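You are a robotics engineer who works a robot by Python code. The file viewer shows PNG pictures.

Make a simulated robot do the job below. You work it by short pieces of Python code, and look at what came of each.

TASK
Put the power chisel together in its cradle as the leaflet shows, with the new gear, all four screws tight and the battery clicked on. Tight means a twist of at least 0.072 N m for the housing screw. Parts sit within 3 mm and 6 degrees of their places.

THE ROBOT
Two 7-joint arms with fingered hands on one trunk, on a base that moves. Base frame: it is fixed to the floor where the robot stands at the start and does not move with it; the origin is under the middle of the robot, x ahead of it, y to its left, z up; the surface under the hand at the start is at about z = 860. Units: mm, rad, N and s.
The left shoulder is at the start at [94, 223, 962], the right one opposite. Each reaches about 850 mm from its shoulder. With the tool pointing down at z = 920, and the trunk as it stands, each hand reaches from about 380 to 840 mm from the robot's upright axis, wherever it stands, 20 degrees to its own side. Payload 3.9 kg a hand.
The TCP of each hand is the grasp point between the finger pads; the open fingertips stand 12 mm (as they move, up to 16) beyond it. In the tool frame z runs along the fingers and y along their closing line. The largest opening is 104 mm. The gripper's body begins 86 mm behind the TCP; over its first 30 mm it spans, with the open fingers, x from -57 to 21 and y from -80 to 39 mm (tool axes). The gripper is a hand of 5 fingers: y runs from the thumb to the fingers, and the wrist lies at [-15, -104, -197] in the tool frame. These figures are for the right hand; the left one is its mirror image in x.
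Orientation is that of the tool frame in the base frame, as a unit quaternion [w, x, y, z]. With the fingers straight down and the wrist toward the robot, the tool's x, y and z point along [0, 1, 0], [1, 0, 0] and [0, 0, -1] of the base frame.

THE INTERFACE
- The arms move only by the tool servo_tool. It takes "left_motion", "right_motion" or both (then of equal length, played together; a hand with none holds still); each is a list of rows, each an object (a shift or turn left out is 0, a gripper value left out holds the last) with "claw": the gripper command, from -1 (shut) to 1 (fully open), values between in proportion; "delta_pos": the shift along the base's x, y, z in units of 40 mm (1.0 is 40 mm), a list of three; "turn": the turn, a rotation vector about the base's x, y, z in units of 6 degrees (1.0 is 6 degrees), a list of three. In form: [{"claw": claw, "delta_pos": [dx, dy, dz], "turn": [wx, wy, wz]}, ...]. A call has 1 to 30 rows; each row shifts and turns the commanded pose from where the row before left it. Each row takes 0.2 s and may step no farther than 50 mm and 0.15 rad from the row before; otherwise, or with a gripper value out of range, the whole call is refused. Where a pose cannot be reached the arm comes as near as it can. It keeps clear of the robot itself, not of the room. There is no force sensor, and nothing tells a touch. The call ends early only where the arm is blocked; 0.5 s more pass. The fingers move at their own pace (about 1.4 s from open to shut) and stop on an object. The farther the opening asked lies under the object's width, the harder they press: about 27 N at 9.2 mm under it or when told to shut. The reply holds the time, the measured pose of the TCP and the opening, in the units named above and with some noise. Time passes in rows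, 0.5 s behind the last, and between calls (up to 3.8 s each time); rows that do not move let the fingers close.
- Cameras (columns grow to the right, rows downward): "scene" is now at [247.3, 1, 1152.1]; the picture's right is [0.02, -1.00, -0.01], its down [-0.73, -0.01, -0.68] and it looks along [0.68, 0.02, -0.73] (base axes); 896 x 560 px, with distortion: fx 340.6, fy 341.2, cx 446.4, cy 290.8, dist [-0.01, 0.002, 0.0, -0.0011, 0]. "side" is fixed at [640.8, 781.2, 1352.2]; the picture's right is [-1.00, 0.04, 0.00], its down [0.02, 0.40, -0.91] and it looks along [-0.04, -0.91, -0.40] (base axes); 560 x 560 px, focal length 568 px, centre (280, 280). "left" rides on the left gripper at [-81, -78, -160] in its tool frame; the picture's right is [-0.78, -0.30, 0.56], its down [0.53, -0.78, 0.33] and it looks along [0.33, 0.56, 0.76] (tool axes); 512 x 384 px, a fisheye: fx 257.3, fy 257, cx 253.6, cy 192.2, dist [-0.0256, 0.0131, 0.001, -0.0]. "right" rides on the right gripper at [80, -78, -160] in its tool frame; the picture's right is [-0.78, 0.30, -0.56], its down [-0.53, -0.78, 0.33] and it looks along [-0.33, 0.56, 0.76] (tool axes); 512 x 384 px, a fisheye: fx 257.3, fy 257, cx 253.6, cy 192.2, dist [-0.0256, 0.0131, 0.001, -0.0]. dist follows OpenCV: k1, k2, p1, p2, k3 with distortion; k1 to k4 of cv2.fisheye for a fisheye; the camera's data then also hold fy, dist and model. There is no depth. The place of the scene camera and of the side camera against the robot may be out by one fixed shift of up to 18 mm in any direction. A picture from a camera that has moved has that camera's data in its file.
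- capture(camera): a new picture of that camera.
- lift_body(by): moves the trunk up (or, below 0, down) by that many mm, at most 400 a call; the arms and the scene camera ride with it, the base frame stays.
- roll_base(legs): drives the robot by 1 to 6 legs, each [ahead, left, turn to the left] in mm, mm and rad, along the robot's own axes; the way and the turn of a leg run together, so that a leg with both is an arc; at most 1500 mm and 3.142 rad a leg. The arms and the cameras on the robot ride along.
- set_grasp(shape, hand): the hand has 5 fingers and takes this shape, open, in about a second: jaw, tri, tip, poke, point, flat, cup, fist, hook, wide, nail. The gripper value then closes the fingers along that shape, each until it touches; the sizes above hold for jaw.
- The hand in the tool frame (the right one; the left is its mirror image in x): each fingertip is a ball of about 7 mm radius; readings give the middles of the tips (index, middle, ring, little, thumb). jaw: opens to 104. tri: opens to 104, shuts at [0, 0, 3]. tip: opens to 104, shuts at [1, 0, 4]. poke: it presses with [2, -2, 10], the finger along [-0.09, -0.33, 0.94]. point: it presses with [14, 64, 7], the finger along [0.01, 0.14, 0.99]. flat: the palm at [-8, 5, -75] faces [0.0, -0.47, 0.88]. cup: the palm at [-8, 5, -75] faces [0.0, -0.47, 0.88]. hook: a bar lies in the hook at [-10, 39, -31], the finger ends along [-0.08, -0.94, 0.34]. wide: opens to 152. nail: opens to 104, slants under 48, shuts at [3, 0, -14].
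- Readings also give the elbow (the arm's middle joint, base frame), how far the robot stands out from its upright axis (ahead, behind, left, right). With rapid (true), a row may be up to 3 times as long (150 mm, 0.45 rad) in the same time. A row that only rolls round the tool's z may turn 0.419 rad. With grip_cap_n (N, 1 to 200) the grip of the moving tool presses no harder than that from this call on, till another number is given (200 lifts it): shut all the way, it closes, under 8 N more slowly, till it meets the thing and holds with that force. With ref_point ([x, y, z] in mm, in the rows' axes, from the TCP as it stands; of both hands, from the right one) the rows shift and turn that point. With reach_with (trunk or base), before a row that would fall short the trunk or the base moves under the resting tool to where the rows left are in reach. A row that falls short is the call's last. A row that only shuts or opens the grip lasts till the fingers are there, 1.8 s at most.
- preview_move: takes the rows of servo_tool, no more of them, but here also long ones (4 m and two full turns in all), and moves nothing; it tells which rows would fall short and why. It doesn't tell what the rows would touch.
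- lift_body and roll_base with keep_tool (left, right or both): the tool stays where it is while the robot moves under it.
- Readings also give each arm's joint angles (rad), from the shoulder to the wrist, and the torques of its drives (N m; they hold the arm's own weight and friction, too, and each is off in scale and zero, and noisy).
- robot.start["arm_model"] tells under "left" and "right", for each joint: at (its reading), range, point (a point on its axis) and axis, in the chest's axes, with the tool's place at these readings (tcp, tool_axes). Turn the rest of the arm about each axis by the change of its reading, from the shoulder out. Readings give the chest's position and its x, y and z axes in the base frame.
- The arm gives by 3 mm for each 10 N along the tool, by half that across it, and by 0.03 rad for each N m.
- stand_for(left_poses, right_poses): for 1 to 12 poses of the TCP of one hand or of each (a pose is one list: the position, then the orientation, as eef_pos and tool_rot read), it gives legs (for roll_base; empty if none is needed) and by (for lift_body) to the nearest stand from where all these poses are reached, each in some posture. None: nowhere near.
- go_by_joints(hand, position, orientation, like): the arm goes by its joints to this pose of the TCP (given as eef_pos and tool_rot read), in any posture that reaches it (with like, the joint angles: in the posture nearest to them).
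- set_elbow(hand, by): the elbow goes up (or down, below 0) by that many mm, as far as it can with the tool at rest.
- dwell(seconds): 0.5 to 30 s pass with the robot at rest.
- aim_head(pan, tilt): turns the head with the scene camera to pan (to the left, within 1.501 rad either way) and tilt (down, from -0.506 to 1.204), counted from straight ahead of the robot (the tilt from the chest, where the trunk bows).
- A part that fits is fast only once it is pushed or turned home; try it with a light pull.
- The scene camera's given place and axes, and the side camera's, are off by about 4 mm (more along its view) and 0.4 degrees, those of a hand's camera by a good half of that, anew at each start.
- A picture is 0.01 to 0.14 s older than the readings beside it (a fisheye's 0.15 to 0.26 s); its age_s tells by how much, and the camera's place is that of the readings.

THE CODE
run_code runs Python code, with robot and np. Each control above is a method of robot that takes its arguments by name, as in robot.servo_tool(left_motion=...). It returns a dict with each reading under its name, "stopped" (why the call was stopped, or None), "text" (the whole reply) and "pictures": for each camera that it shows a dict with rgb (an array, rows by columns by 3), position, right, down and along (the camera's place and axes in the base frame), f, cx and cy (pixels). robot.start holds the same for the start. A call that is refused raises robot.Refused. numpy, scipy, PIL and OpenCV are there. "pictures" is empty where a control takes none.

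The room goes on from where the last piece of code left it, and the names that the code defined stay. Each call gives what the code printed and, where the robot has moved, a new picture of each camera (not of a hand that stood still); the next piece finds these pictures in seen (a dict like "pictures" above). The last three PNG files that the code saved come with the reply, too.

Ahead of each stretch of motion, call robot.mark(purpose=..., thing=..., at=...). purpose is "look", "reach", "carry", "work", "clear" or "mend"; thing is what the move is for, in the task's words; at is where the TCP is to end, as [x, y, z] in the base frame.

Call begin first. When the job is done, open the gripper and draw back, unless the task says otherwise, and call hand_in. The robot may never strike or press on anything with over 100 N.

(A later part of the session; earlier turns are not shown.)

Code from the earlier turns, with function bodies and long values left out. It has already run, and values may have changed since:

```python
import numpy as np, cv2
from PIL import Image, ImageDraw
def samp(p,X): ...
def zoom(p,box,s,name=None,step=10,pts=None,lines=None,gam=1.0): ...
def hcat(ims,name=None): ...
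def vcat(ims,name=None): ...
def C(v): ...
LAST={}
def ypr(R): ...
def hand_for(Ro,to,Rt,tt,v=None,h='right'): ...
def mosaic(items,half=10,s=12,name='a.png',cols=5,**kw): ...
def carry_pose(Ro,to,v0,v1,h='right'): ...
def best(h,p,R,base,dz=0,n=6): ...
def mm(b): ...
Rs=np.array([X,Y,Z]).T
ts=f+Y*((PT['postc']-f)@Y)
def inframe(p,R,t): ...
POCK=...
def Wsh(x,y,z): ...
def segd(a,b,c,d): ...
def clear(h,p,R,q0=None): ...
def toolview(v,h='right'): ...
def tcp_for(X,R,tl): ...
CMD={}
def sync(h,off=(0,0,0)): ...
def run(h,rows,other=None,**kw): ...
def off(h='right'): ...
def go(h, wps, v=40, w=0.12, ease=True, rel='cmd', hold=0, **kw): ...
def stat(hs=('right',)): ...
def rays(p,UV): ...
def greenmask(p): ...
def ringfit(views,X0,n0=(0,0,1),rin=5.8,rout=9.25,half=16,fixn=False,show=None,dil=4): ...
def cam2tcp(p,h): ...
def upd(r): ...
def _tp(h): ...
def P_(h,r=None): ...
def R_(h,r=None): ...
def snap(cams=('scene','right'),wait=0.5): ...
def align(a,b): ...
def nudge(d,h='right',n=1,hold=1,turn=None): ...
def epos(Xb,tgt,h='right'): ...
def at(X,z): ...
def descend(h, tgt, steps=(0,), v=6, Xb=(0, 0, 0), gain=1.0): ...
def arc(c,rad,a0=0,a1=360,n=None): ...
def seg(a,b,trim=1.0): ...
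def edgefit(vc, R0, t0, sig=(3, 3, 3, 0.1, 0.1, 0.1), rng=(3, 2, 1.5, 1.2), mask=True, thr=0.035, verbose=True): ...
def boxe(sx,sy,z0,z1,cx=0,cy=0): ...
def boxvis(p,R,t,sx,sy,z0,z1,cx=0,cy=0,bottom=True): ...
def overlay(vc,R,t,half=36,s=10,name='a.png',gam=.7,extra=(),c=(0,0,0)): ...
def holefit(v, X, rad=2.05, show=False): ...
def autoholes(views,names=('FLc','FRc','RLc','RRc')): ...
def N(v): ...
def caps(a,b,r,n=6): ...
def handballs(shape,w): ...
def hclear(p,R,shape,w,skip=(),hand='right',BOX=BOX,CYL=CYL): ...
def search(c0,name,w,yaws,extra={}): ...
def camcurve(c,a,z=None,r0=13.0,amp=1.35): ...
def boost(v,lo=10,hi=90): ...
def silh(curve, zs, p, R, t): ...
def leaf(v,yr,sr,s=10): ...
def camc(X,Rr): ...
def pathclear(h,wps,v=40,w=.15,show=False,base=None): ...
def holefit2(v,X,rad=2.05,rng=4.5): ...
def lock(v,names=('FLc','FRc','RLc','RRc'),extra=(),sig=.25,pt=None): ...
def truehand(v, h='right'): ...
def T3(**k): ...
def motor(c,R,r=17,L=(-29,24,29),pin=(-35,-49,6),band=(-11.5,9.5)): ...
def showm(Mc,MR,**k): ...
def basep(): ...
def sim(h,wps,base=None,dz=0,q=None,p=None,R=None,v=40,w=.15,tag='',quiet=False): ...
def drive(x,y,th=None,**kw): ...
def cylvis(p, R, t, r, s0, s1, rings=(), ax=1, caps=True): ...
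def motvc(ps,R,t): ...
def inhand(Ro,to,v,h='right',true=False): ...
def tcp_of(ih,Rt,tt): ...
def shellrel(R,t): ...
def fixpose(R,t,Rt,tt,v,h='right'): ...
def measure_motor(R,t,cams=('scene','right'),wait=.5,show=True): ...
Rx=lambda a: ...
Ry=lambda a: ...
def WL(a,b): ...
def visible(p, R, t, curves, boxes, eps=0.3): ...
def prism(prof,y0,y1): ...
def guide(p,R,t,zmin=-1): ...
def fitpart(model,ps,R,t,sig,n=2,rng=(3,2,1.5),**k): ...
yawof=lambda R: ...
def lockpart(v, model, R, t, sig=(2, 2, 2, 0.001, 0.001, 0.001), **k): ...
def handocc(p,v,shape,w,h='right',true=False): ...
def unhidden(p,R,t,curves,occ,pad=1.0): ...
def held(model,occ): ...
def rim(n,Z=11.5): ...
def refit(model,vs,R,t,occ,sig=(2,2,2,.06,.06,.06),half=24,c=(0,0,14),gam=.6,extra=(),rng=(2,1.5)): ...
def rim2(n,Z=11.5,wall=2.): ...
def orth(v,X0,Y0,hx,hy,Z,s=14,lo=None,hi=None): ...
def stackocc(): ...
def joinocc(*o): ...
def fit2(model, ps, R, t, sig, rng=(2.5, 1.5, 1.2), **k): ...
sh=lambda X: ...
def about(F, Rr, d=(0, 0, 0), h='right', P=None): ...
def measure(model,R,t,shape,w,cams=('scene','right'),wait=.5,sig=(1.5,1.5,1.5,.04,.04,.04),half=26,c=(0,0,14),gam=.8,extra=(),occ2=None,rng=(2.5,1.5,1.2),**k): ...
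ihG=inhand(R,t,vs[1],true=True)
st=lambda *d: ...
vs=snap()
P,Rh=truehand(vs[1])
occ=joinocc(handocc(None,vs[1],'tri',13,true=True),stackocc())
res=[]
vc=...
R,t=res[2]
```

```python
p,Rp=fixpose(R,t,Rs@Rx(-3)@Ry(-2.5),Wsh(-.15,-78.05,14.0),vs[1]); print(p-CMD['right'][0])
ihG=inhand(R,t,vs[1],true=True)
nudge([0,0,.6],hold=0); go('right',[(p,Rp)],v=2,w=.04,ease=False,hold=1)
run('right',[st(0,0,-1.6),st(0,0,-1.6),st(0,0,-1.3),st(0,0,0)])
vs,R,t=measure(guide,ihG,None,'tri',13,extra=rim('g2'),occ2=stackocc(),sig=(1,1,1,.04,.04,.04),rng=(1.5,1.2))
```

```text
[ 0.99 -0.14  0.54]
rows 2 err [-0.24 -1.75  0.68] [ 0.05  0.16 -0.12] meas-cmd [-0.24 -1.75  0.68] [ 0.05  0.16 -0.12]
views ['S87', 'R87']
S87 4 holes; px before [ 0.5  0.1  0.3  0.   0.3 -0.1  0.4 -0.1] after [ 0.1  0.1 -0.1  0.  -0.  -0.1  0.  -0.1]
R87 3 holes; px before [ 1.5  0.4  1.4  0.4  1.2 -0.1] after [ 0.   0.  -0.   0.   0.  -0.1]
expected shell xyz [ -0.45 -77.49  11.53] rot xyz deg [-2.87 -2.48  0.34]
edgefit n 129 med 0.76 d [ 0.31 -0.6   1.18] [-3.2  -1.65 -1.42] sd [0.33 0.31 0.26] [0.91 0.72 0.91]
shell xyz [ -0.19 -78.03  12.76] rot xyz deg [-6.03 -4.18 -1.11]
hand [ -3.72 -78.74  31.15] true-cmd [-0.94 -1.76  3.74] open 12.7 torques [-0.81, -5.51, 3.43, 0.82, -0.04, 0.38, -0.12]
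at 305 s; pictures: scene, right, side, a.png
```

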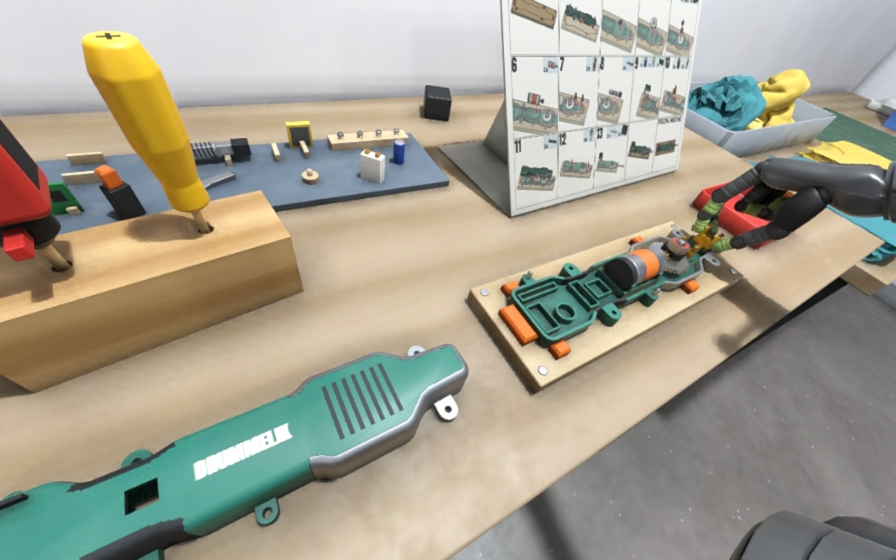

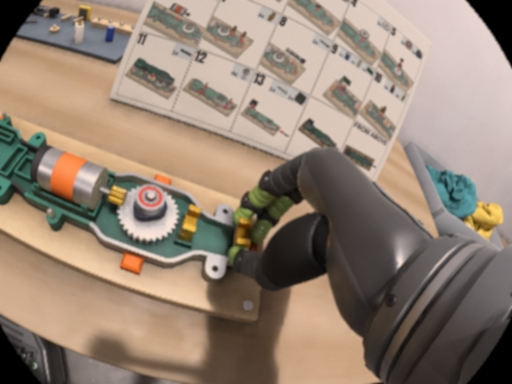

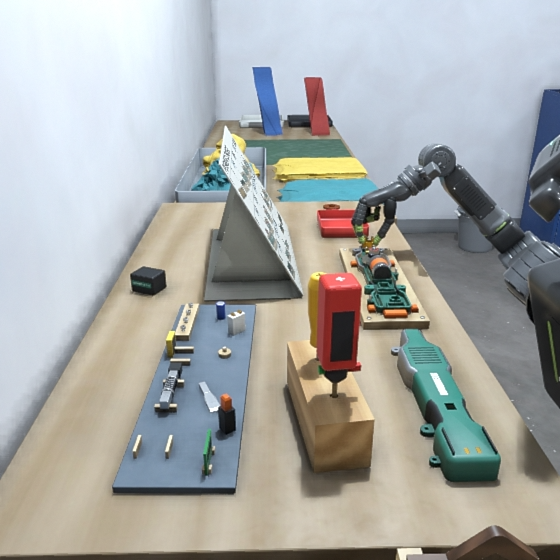

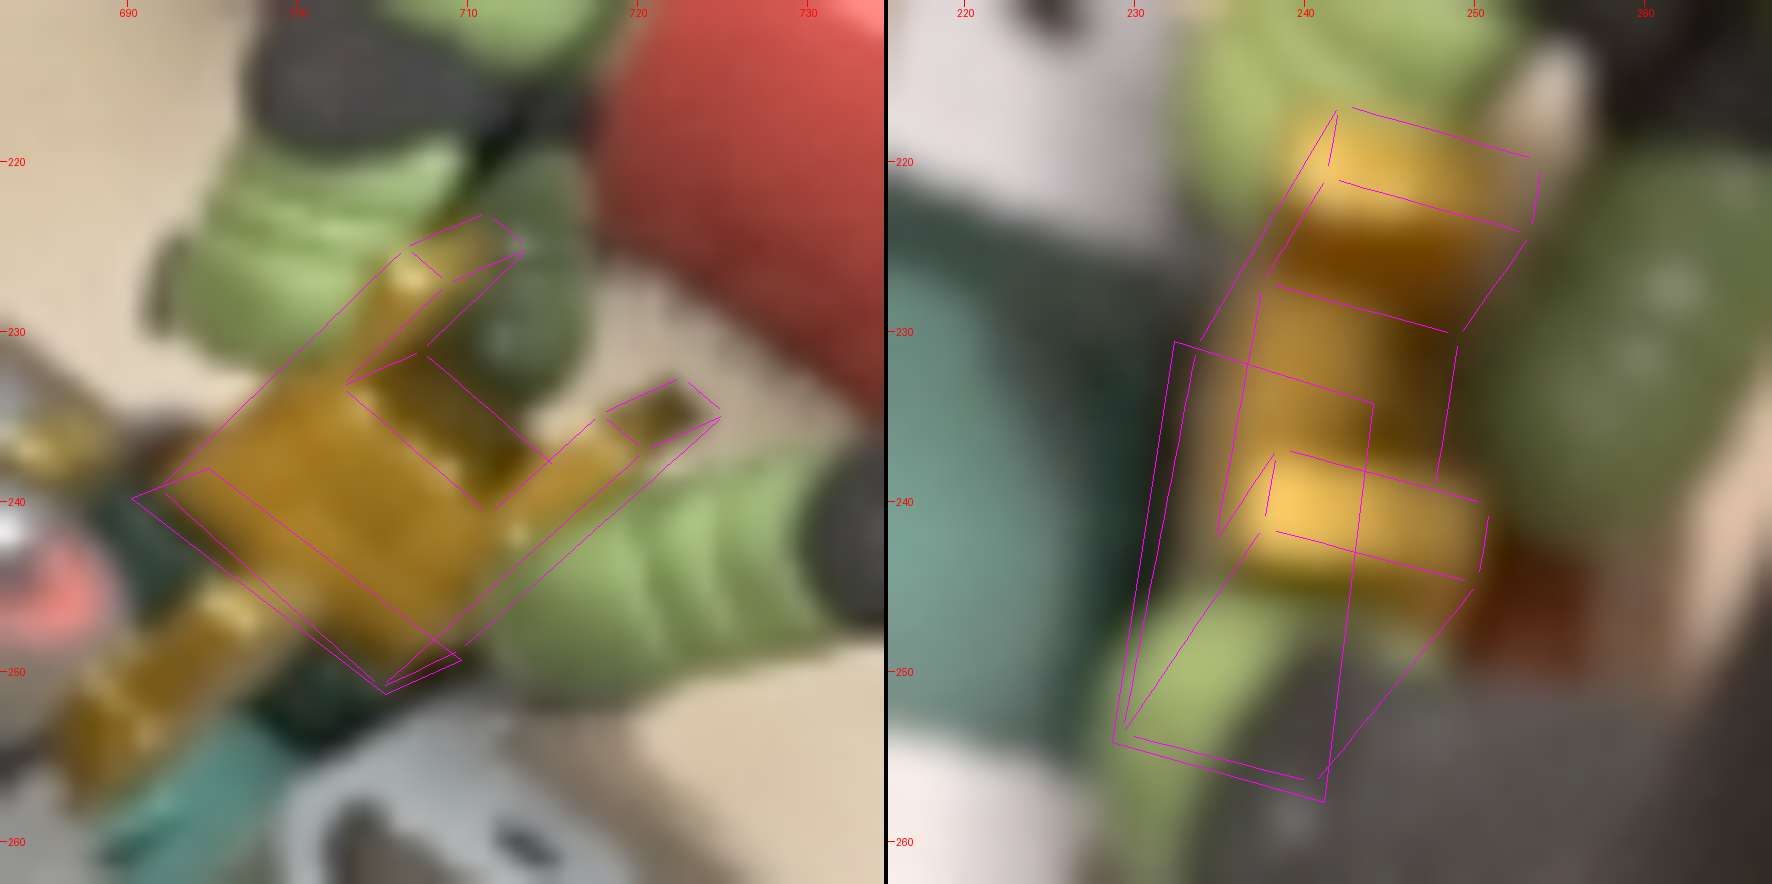

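```python
for nm,a,b in (('far',(708.3,225.3),(245.3,220.5)),('near',(720.7,235.0),(243,241.3))):
    X,e=T3(S87=a,R87=b); print(nm,sh(X),e)
def orth2(v,X0,Y0,hx,hy,Z,s=14,gam=.8):
    a=np.arange(-hx,hx,1/s); b=np.arange(hy,-hy,-1/s); A,B=np.meshgrid(a,b)
    W=ts+np.stack([X0+A,Y0+B,Z+0*A],-1)@Rs.T; im=samp(C(v),W).astype(float); im=Image.fromarray((255*(im/im.max())**gam).astype(np.uint8)); d=ImageDraw.Draw(im)
    for n,(X,Y,sx,sy) in POCK.items():
        d.rectangle([(X-sx/2-X0+hx)*s,(hy-(Y+sy/2-Y0))*s,(X+sx/2-X0+hx)*s,(hy-(Y-sy/2-Y0))*s],outline=(255,0,255))
    d.text((3,3),v+' Z=%.1f cam %s'%(Z,sh(C(v)['position']).round()),fill=(255,255,0)); return im
vcat([hcat([orth2(v,0,-78.1,21,15,Z,11) for v in ('R49','R51','R54','R80')]) for Z in (11.5,13.8)]+[hcat([orth2(v,0,-78.1,21,15,13.8,11) for v in ('S21','S35','S80','R57')])],'a.png')
```

```text
far [  7.37 -74.    38.3 ] [[0.1, 0.4], [0.2, -0.6]]
near [-10.82 -74.44  37.5 ] [[0.1, 0.3], [0.2, -0.5]]
at 305 s; pictures: a.png
```

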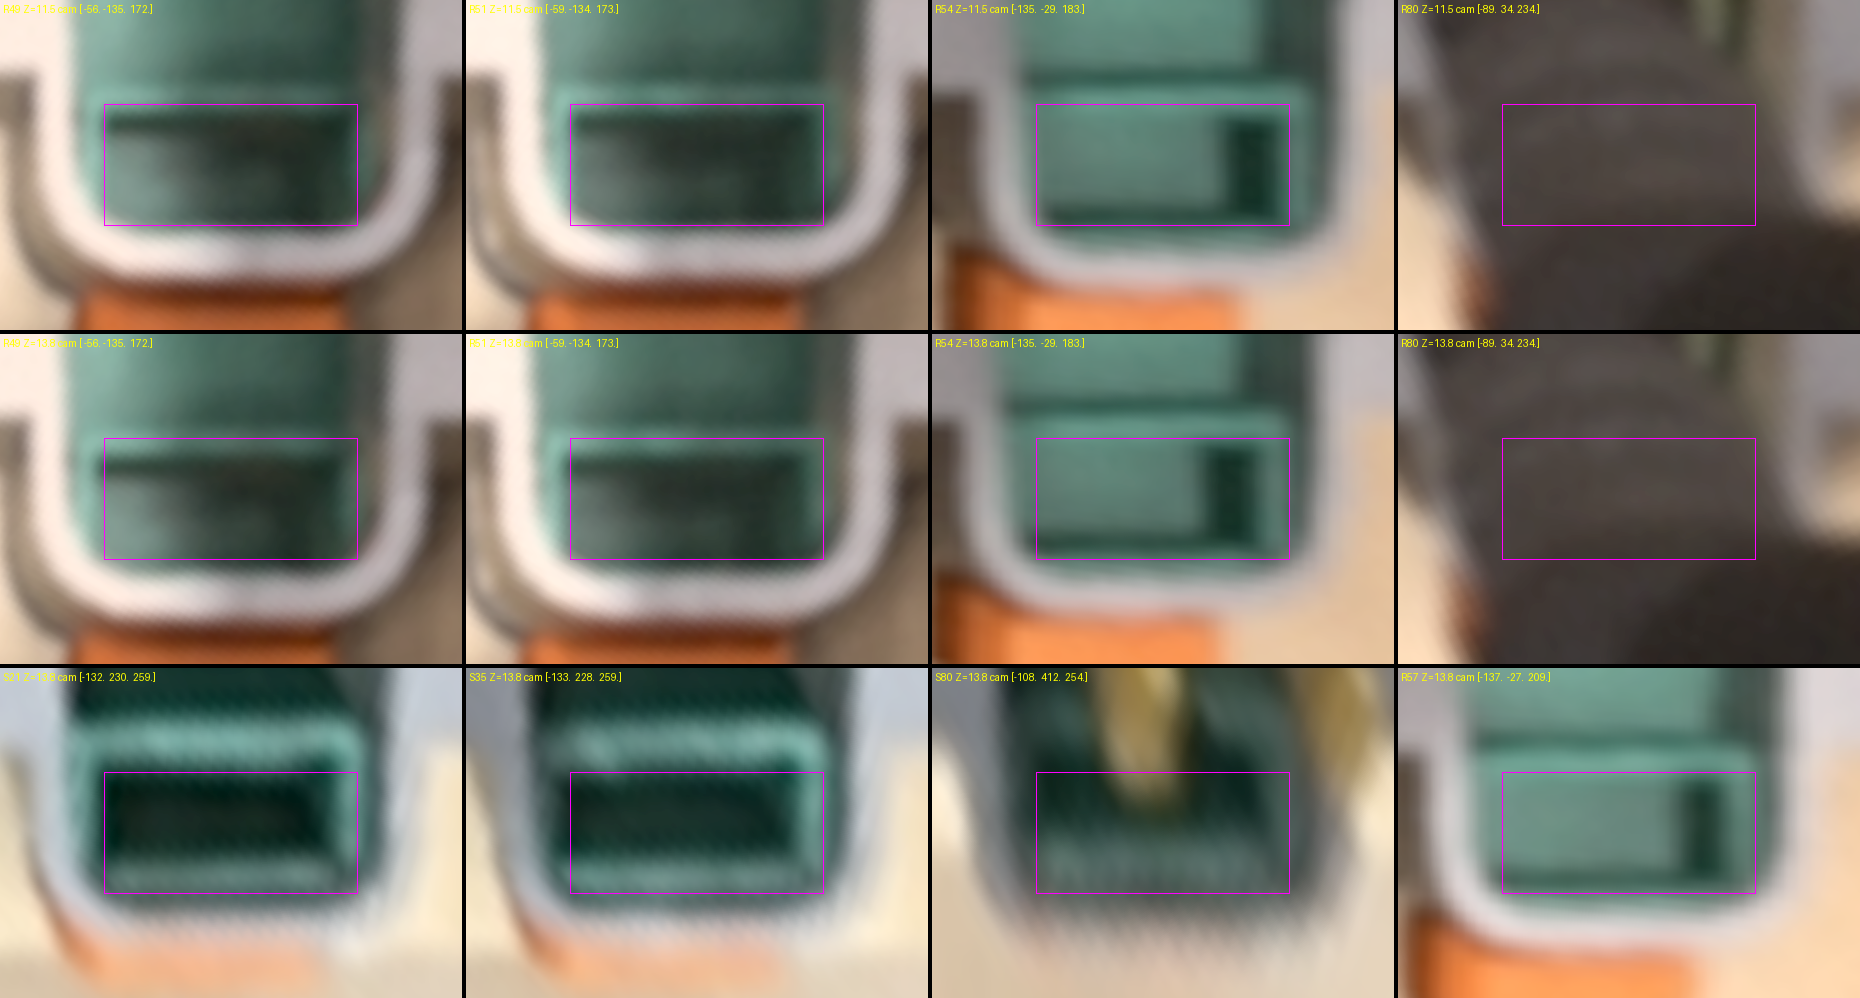

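```python
robot.mark(purpose='mend',thing='second brass guide',at=[float(x) for x in Wsh(-4,-81,24)])
Rm_=Rs@Rx(-7)@Ry(-3); tm_=Wsh(-.4,-78.3,12.3)
ihG=inhand(Rm_,tm_,vs[1],true=True)
p,Rp=fixpose(Rm_,tm_,Rs@Rx(7)@Ry(-5),Wsh(.4,-76.6,14.2),vs[1]); p[2]+=2.3; print(p-CMD['right'][0],ypr(Rp))
nudge([0,0,4.2],n=2,hold=0); go('right',[(p,Rp)],v=3,w=.07,ease=False,hold=1)
vs,R,t=measure(guide,ihG,None,'tri',13,extra=rim('g2'),occ2=stackocc(),sig=(1,1,1,.05,.04,.04),rng=(2,1.5,1.2))
```

```text
[ 0.1  -2.83  3.41] [-12.64  -9.06  26.99]
rows 4 err [-1.56 -2.45  1.58] [ 0.21 -0.32 -0.02] meas-cmd [-1.56 -2.45  1.58] [ 0.21 -0.32 -0.02]
views ['S88', 'R88']
S88 4 holes; px before [ 0.4  0.1  0.3  0.1  0.1 -0.2  0.3 -0. ] after [ 0.1  0.1  0.1  0.1 -0.1 -0.1  0.1  0. ]
R88 4 holes; px before [ 0.1 -0.2  0.3 -0.2  0.2 -0.7  0.5 -0.4] after [-0.   0.   0.  -0.  -0.  -0.1  0.1  0. ]
expected shell xyz [  0.04 -77.5   14.28] rot xyz deg [ 7.09 -5.26 -0.31]
edgefit n 115 med 0.73 d [-0.   -0.32 -1.57] [ 0.17 -0.3   1.56] sd [0.28 0.46 0.19] [1.41 0.62 1.34]
shell xyz [  0.18 -77.62  12.69] rot xyz deg [ 7.19 -5.66  1.24]
hand [ -4.01 -82.5   32.31] true-cmd [-1.41 -2.69  1.49] open 12.7 torques [-0.44, -6.94, 4.53, 1.84, 0.32, 0.69, -0.04]
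at 308 s; pictures: scene, right, side, a.png
```

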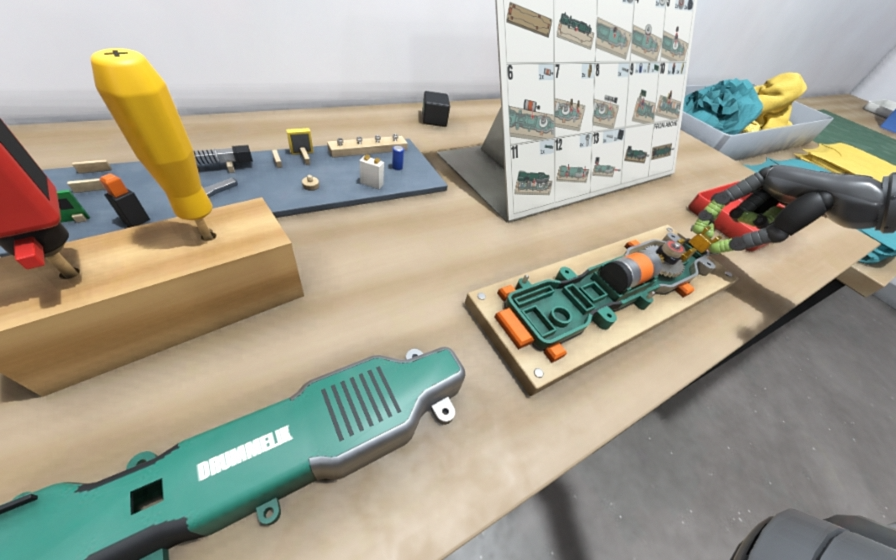

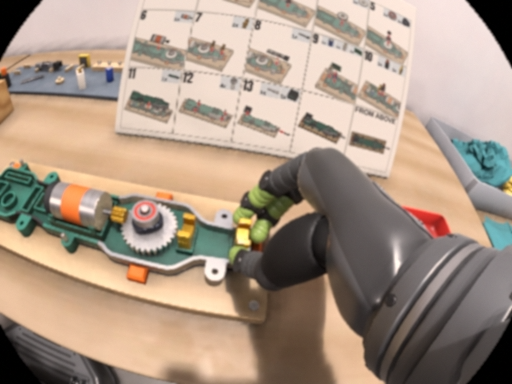

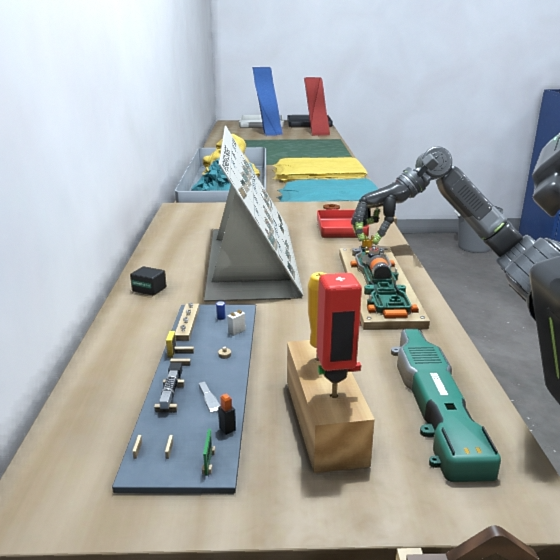

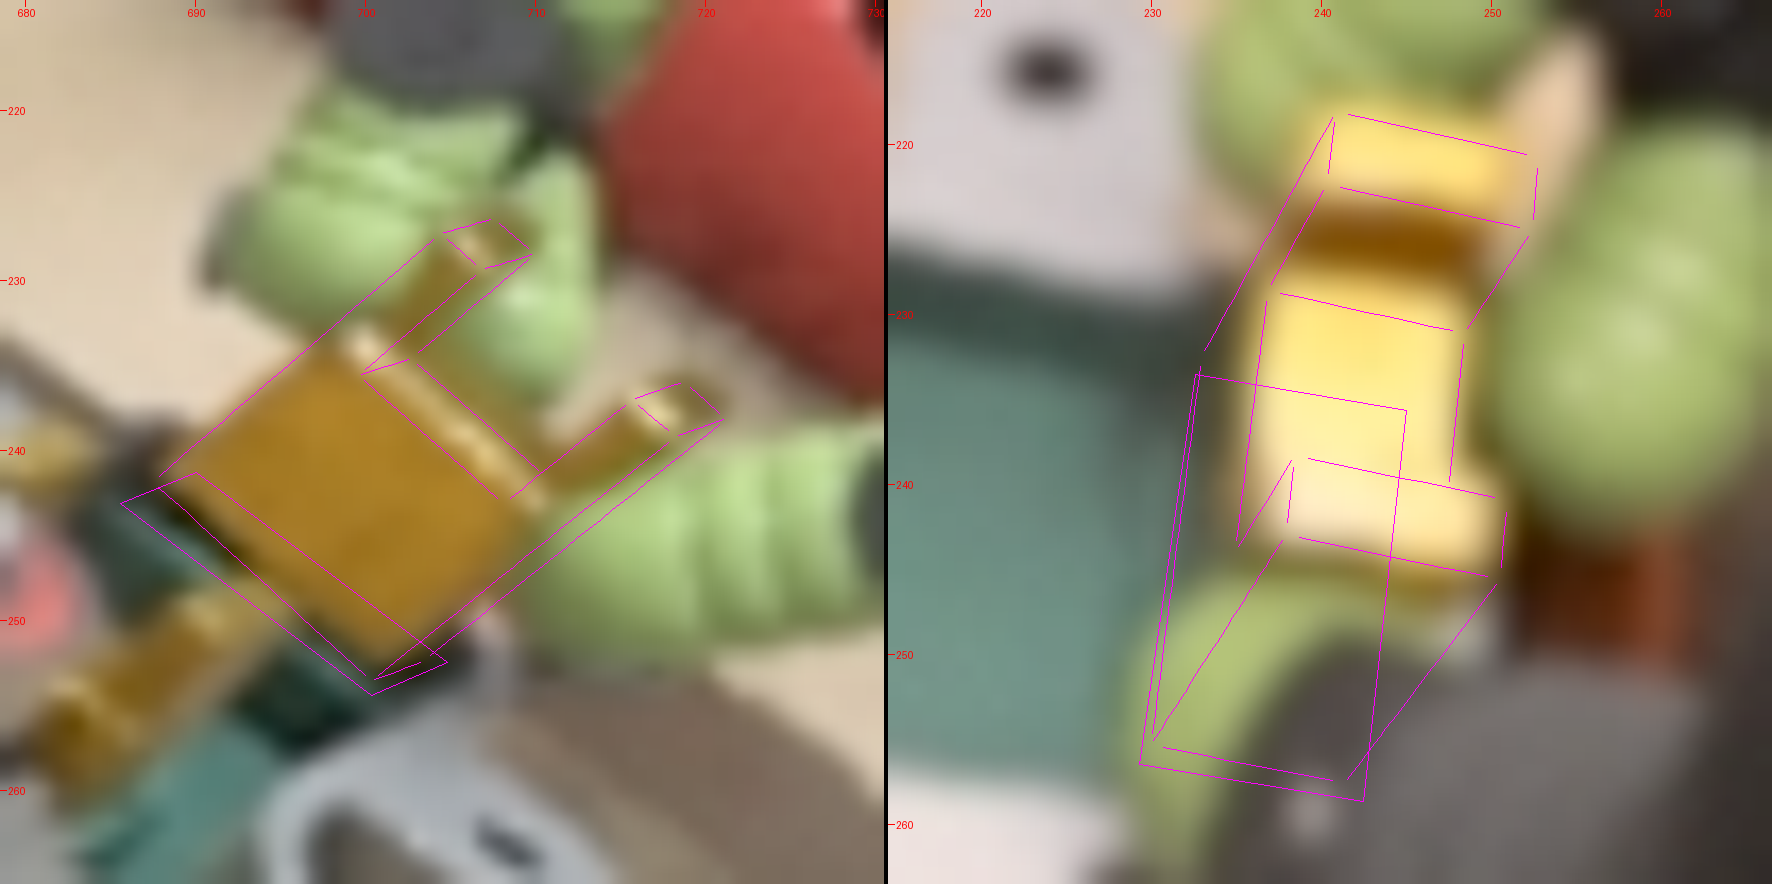

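```python
ihG=inhand(R,t+[0,0,.6],vs[1],true=True)
run('right',[st(0,.3,-1.6),st(0,0,0),st(-1.0,-1.5,0),st(0,0,0),st(0,0,-1.3),st(0,0,-1.3),st(0,0,0)])
vs,R,t=measure(guide,ihG,None,'tri',13,extra=rim('g2'),occ2=stackocc(),sig=(1,1,1,.05,.04,.04),rng=(2,1.5,1.2))
```

```text
views ['S89', 'R89']
S89 4 holes; px before [ 0.2  0.1  0.2 -0.1  0.1 -0.2  0.3  0.1] after [-0.   0.1 -0.  -0.1 -0.1 -0.2  0.2  0.1]
R89 4 holes; px before [0.8 1.1 0.6 0.8 0.2 0.6 0.2 0.6] after [ 0.1  0.1 -0.1 -0.   0.  -0.1 -0.   0. ]
expected shell xyz [  0.19 -78.24  10.73] rot xyz deg [ 7.1  -5.65  1.35]
edgefit n 90 med 0.54 d [ 0.04 -0.07 -0.03] [ 2.39  2.01 -0.8 ] sd [0.3  0.43 0.16] [1.24 0.79 1.51]
shell xyz [  0.24 -78.31  10.7 ] rot xyz deg [ 9.5  -3.56  0.79]
hand [ -3.99 -83.09  29.76] true-cmd [-0.39 -2.08  3.14] open 12.4 torques [-1.13, -5.69, 3.53, 1.62, -0.03, 0.09, -0.16]
at 310 s; pictures: scene, side, a.png
```

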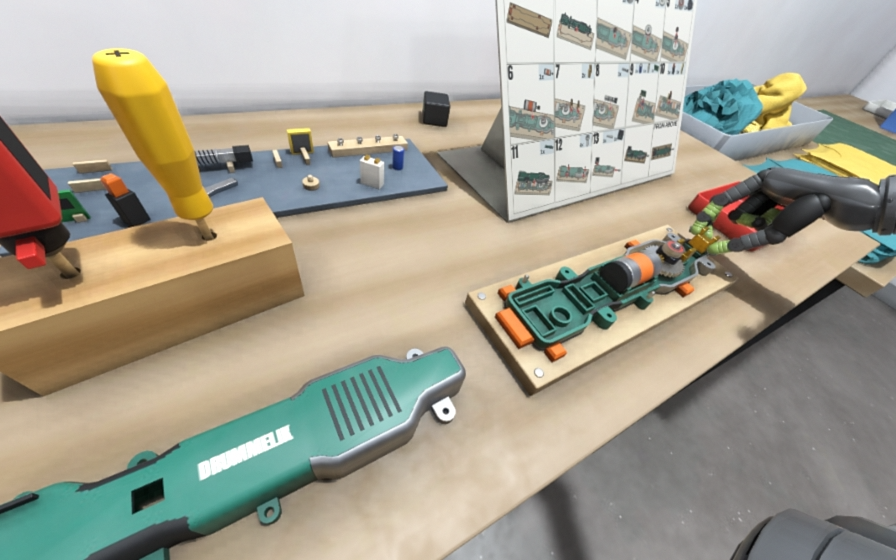

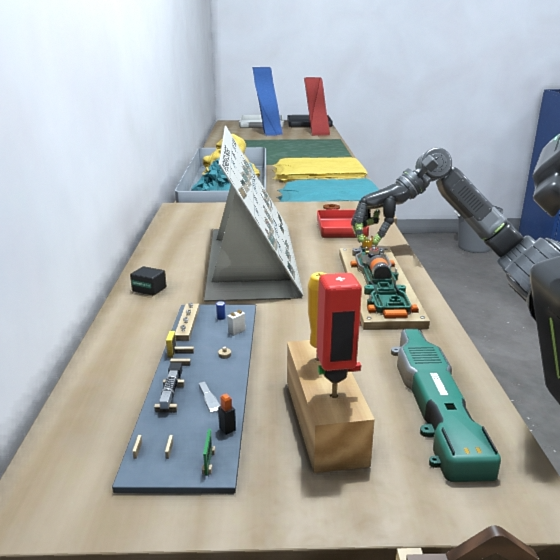

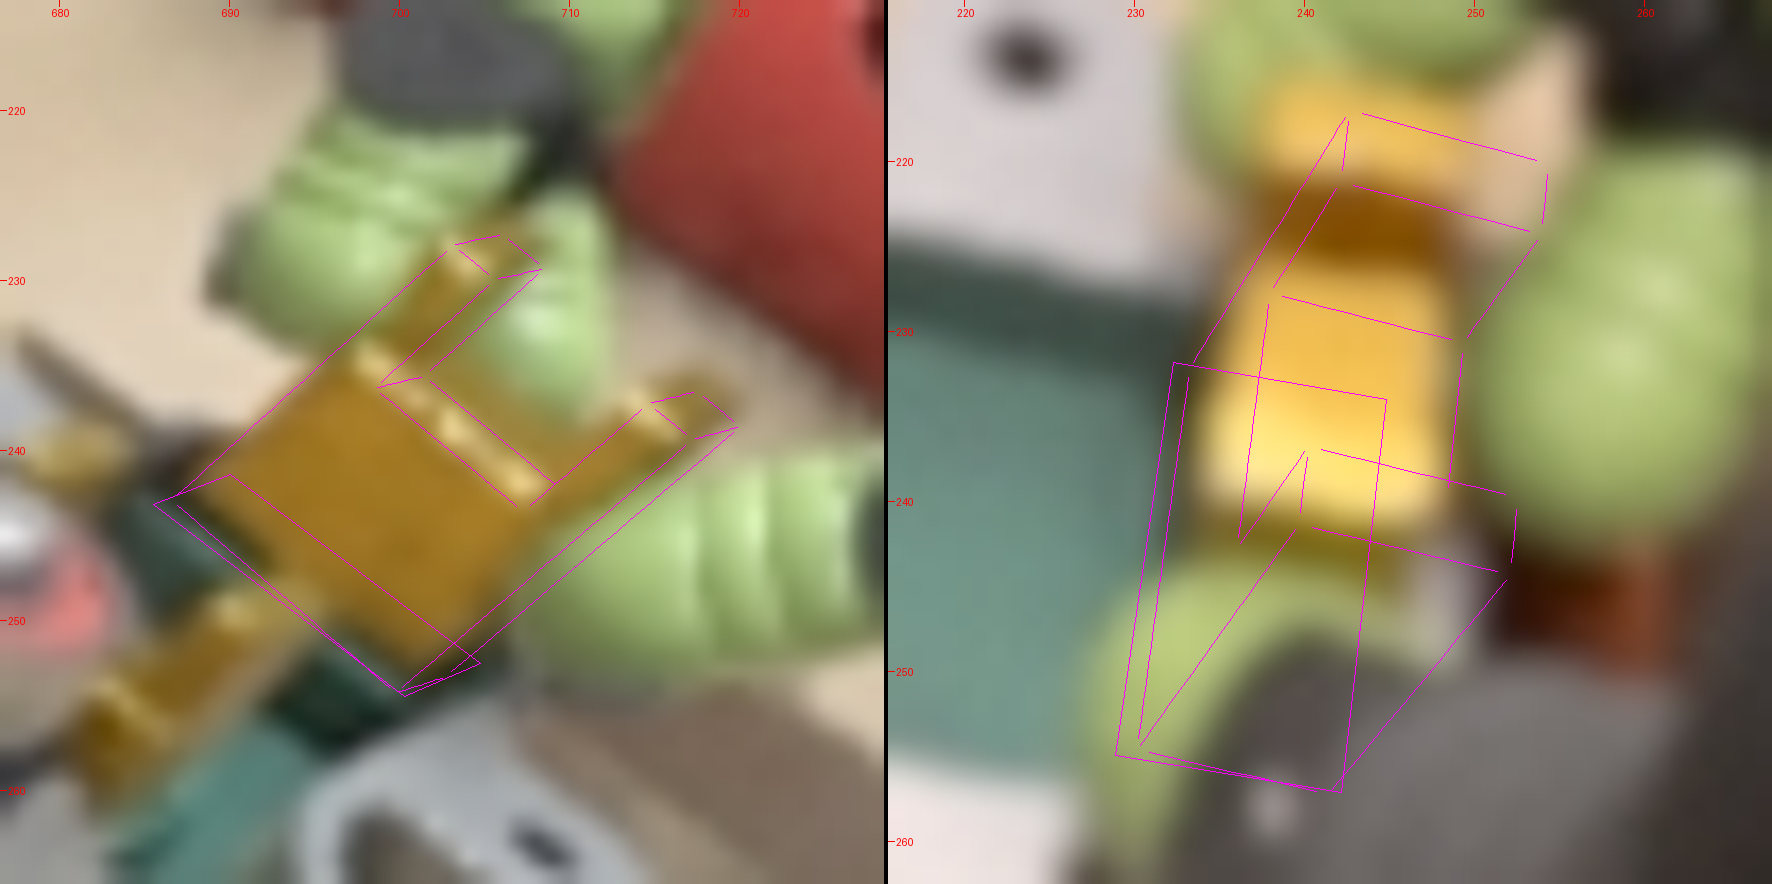

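```python
hcat([zoom(C(v),b,20,step=2,gam=.9) for v,b in (('S89',(684,220,724,258)),('R89',(222,212,262,250)))],'a.png')
hcat([zoom(C(v),b,20,step=2,gam=.9) for v,b in (('S88',(684,220,724,258)),('R88',(222,212,262,250)))],'b.png')
for nm,a,b in (('far',(705.3,227.3),(243.5,218.5)),('near',(716.5,236.3),(240.7,238.3))):
    X,e=T3(S89=a,R89=b); print(nm,sh(X),e)
for nm,a,b in (('far',(707,227.6),(245.3,221.3)),('near',(718.3,237.3),(243.8,241.8))):
    X,e=T3(S88=a,R88=b); print(nm,sh(X),e)
```

```text
far [  7.65 -78.5   39.4 ] [[0.1, 0.4], [0.2, -0.7]]
near [ -9.65 -78.32  38.4 ] [[0.2, 0.6], [0.3, -1.0]]
far [  6.38 -79.72  39.9 ] [[0.0, 0.2], [0.1, -0.3]]
near [-11.11 -80.55  37.9 ] [[0.0, 0.1], [0.1, -0.3]]
at 310 s; pictures: a.png, b.png
```

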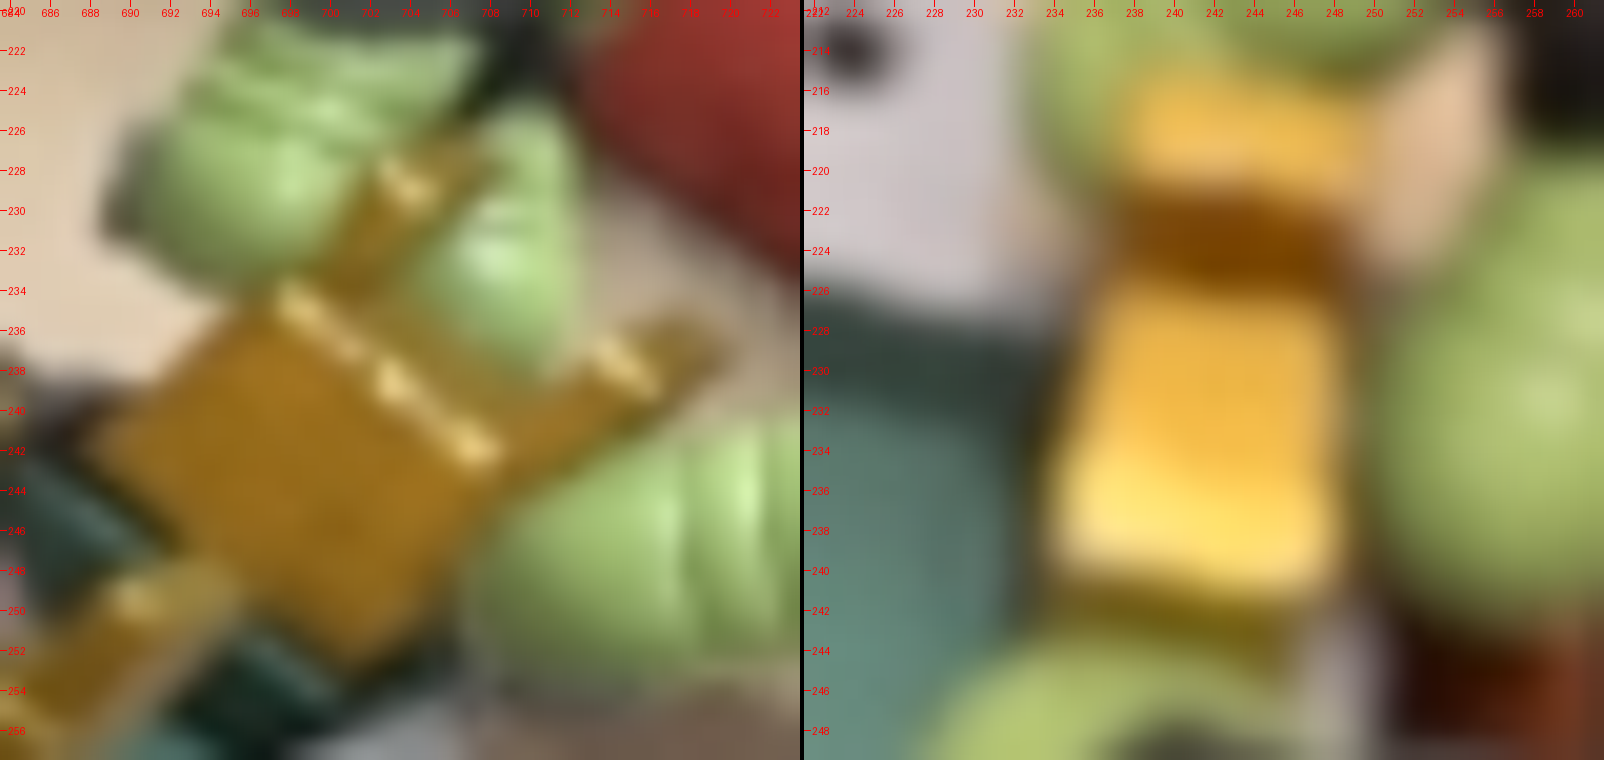

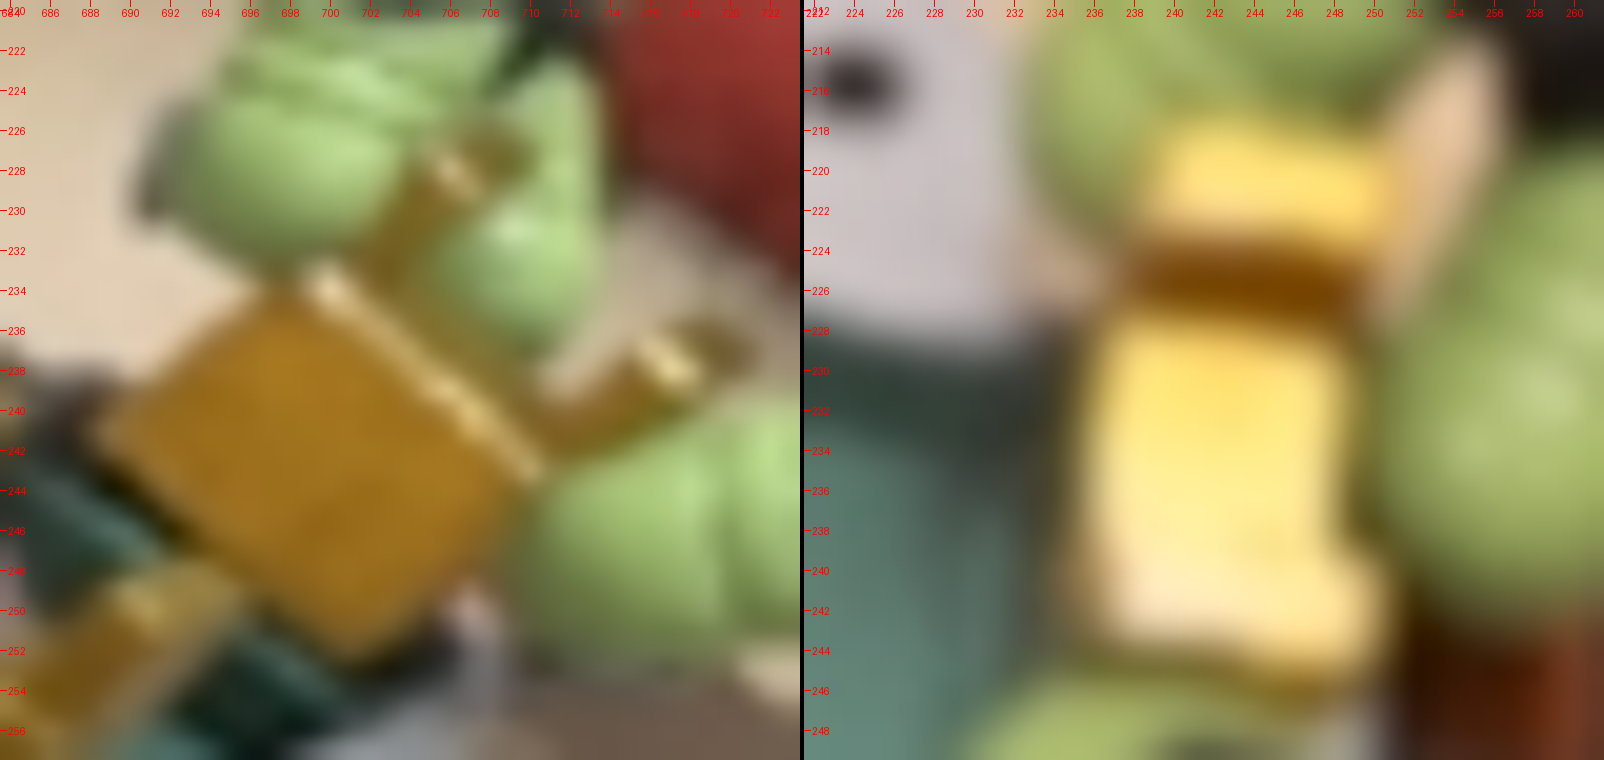

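```python
P,Rh=truehand(vs[1])
pa,Ra=about(Wsh(0,-79.3,12.7),Rx(2),(0.1,2.0,3.0),P=P); print(pa-CMD['right'][0])
nudge([0,0,3.2],n=2,hold=0); go('right',[(pa,Ra)],v=2.5,w=.07,ease=False,hold=1)
vs=snap()
for v in vs: lock(v)
P,Rh=truehand(vs[1]); print(sh(P),P-CMD['right'][0],LAST['right_joint torques'])
hcat([zoom(C(v),b,20,step=2,gam=.9,lines=rim('g2')) for v,b in ((vs[0],(684,220,724,258)),(vs[1],(222,212,262,250)))],'a.png')
```

```text
[0.1  1.41 2.86]
rows 1 err [ 0.19 -3.37  2.31] [-0.2  -0.17 -0.11] meas-cmd [ 0.19 -3.37  2.31] [-0.2  -0.17 -0.11]
views ['S90', 'R90']
S90 4 holes; px before [ 0.3 -0.   0.2 -0.   0.2 -0.1  0.3  0.1] after [-0.  -0.  -0.   0.  -0.  -0.1  0.1  0.1]
R90 4 holes; px before [-0.7  1.2 -0.6  0.9 -0.5  0.6 -0.6  0.7] after [-0.   0.1  0.  -0.   0.  -0.1 -0.   0.1]
[ -4.17 -82.38  31.61] [-0.66 -2.78  2.13] [0.4, -7.08, 4.5, 2.34, 0.45, 0.86, -0.04]
at 311 s; pictures: scene, side, a.png
```

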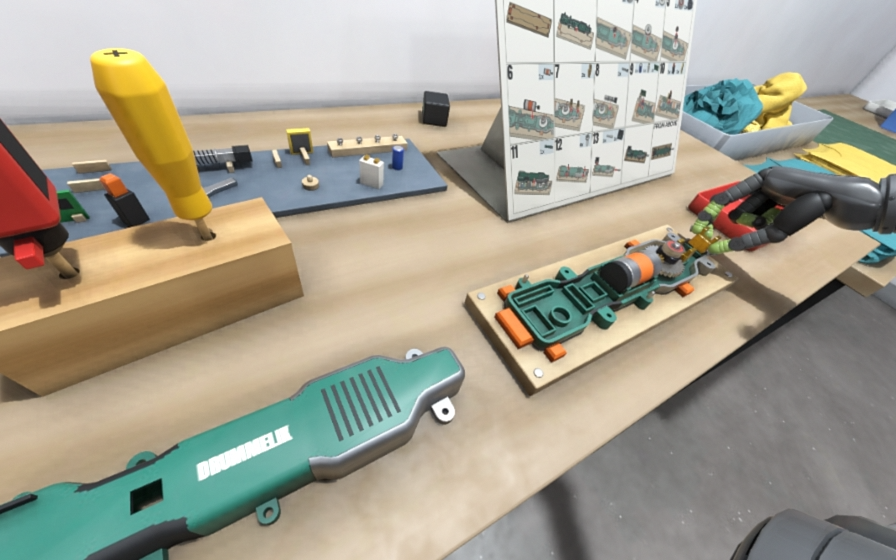

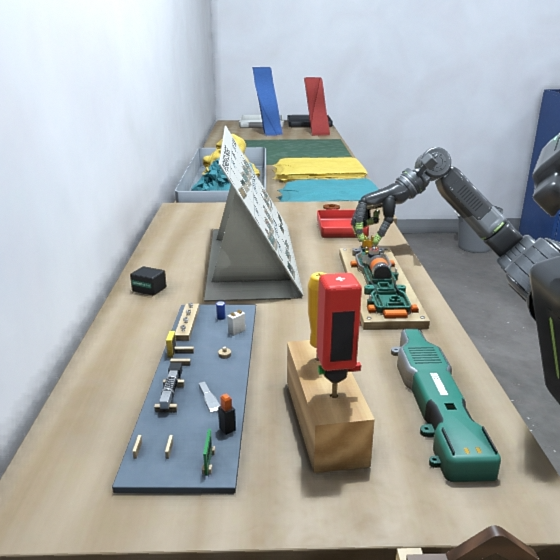

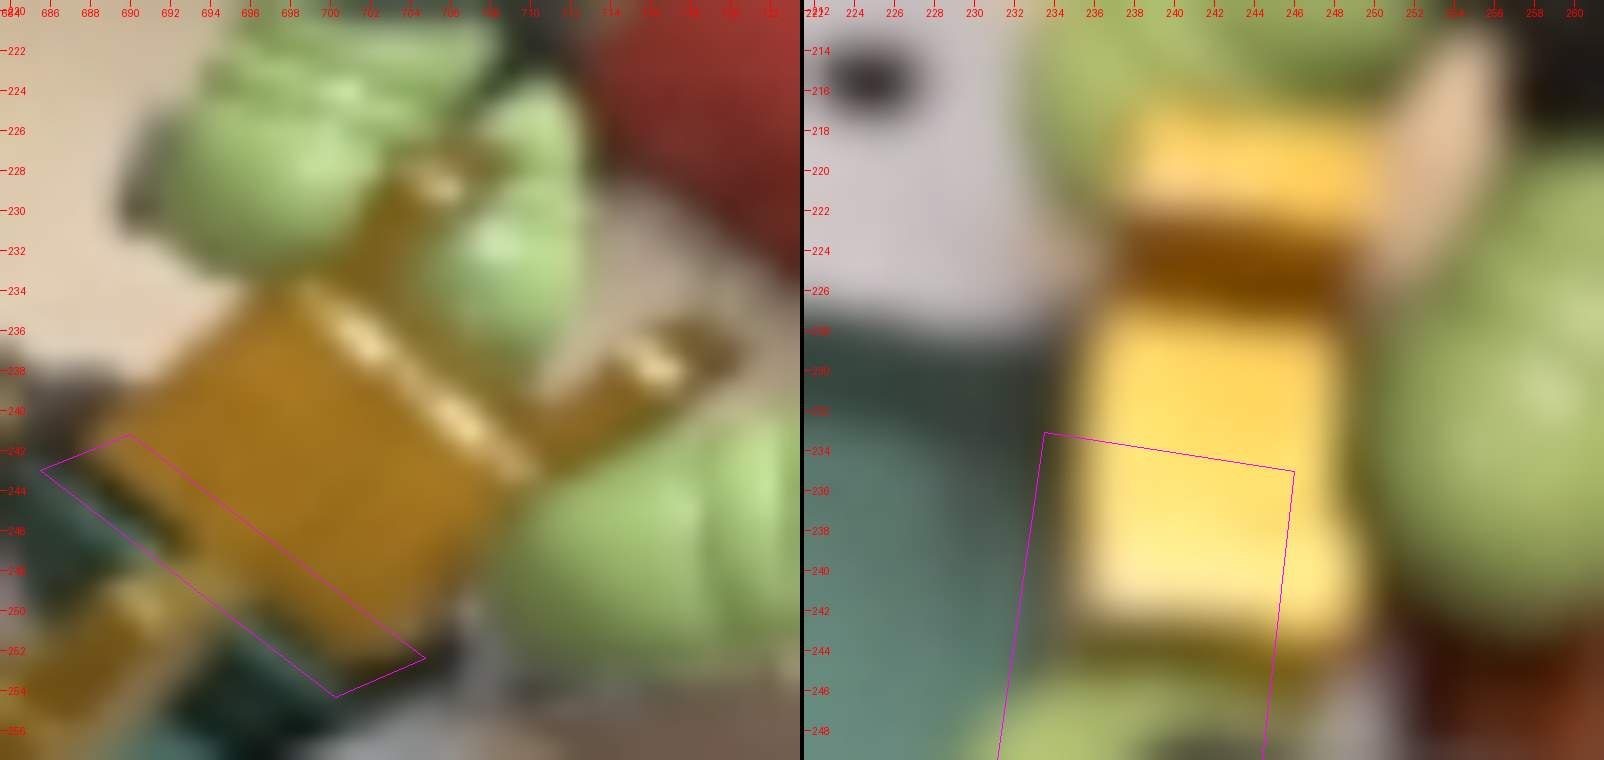

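```python
nudge([0,.8,4.5],n=2,hold=1)
vs=snap()
for v in vs: lock(v)
P,Rh=truehand(vs[1]); print(sh(P),P-CMD['right'][0],LAST['right_joint torques'])
hcat([zoom(C(v),b,20,step=2,gam=.9,lines=rim('g2')) for v,b in ((vs[0],(684,218,724,256)),(vs[1],(222,212,262,250)))],'a.png')
occ=joinocc(handocc(None,vs[1],'tri',13,true=True),stackocc())
for rx,Y in ((0,-78.5),(4,-77.5),(8,-76.5)):
    R,t,vc=fit2(held(guide,occ),[C(v) for v in vs],Rs@Rx(rx)@Ry(-5),Wsh(0,Y,sh(P)[2]-19.8),(1,1,1,.05,.04,.04),rng=(1.5,1.2)); shellrel(R,t)
    if rx==4: overlay([(p,guide(p,R,t)) for p,_ in vc],R,t,half=26,s=17,c=(0,0,14),gam=.9,extra=rim('g2'),name='b.png')
```

```text
views ['S91', 'R91']
S91 4 holes; px before [0.2 0.1 0.2 0.1 0.4 0.1 0.3 0.1] after [-0.1  0.  -0.   0.   0.1  0.   0.   0. ]
R91 4 holes; px before [ 0.4  0.1  0.5  0.2  0.5 -0.1  0.6  0. ] after [-0.1 -0.   0.1  0.  -0.  -0.   0.   0. ]
[ -3.5  -81.24  34.09] [ 0.03 -2.45  0.11] [0.54, -7.1, 5.07, 1.53, 0.51, 1.17, -0.03]
edgefit n 129 med 0.85 d [0.77 0.54 0.28] [ 0.41 -3.85 -0.3 ] sd [0.3  0.23 0.24] [0.73 0.71 1.04]
shell xyz [  0.75 -77.96  14.63] rot xyz deg [ 0.42 -8.85 -0.28]
edgefit n 120 med 0.94 d [ 0.68  0.05 -0.07] [-0.42 -3.35 -1.66] sd [0.29 0.3  0.2 ] [1.18 0.74 1.29]
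shell xyz [  0.68 -77.45  14.27] rot xyz deg [ 3.65 -8.29 -1.97]
edgefit n 109 med 0.93 d [ 0.59 -0.15 -0.07] [-0.75 -2.86 -3.13] sd [0.3  0.44 0.19] [1.53 0.74 1.57]
shell xyz [  0.59 -76.64  14.24] rot xyz deg [ 7.38 -7.62 -3.7 ]
at 313 s; pictures: scene, side, a.png, b.png
```

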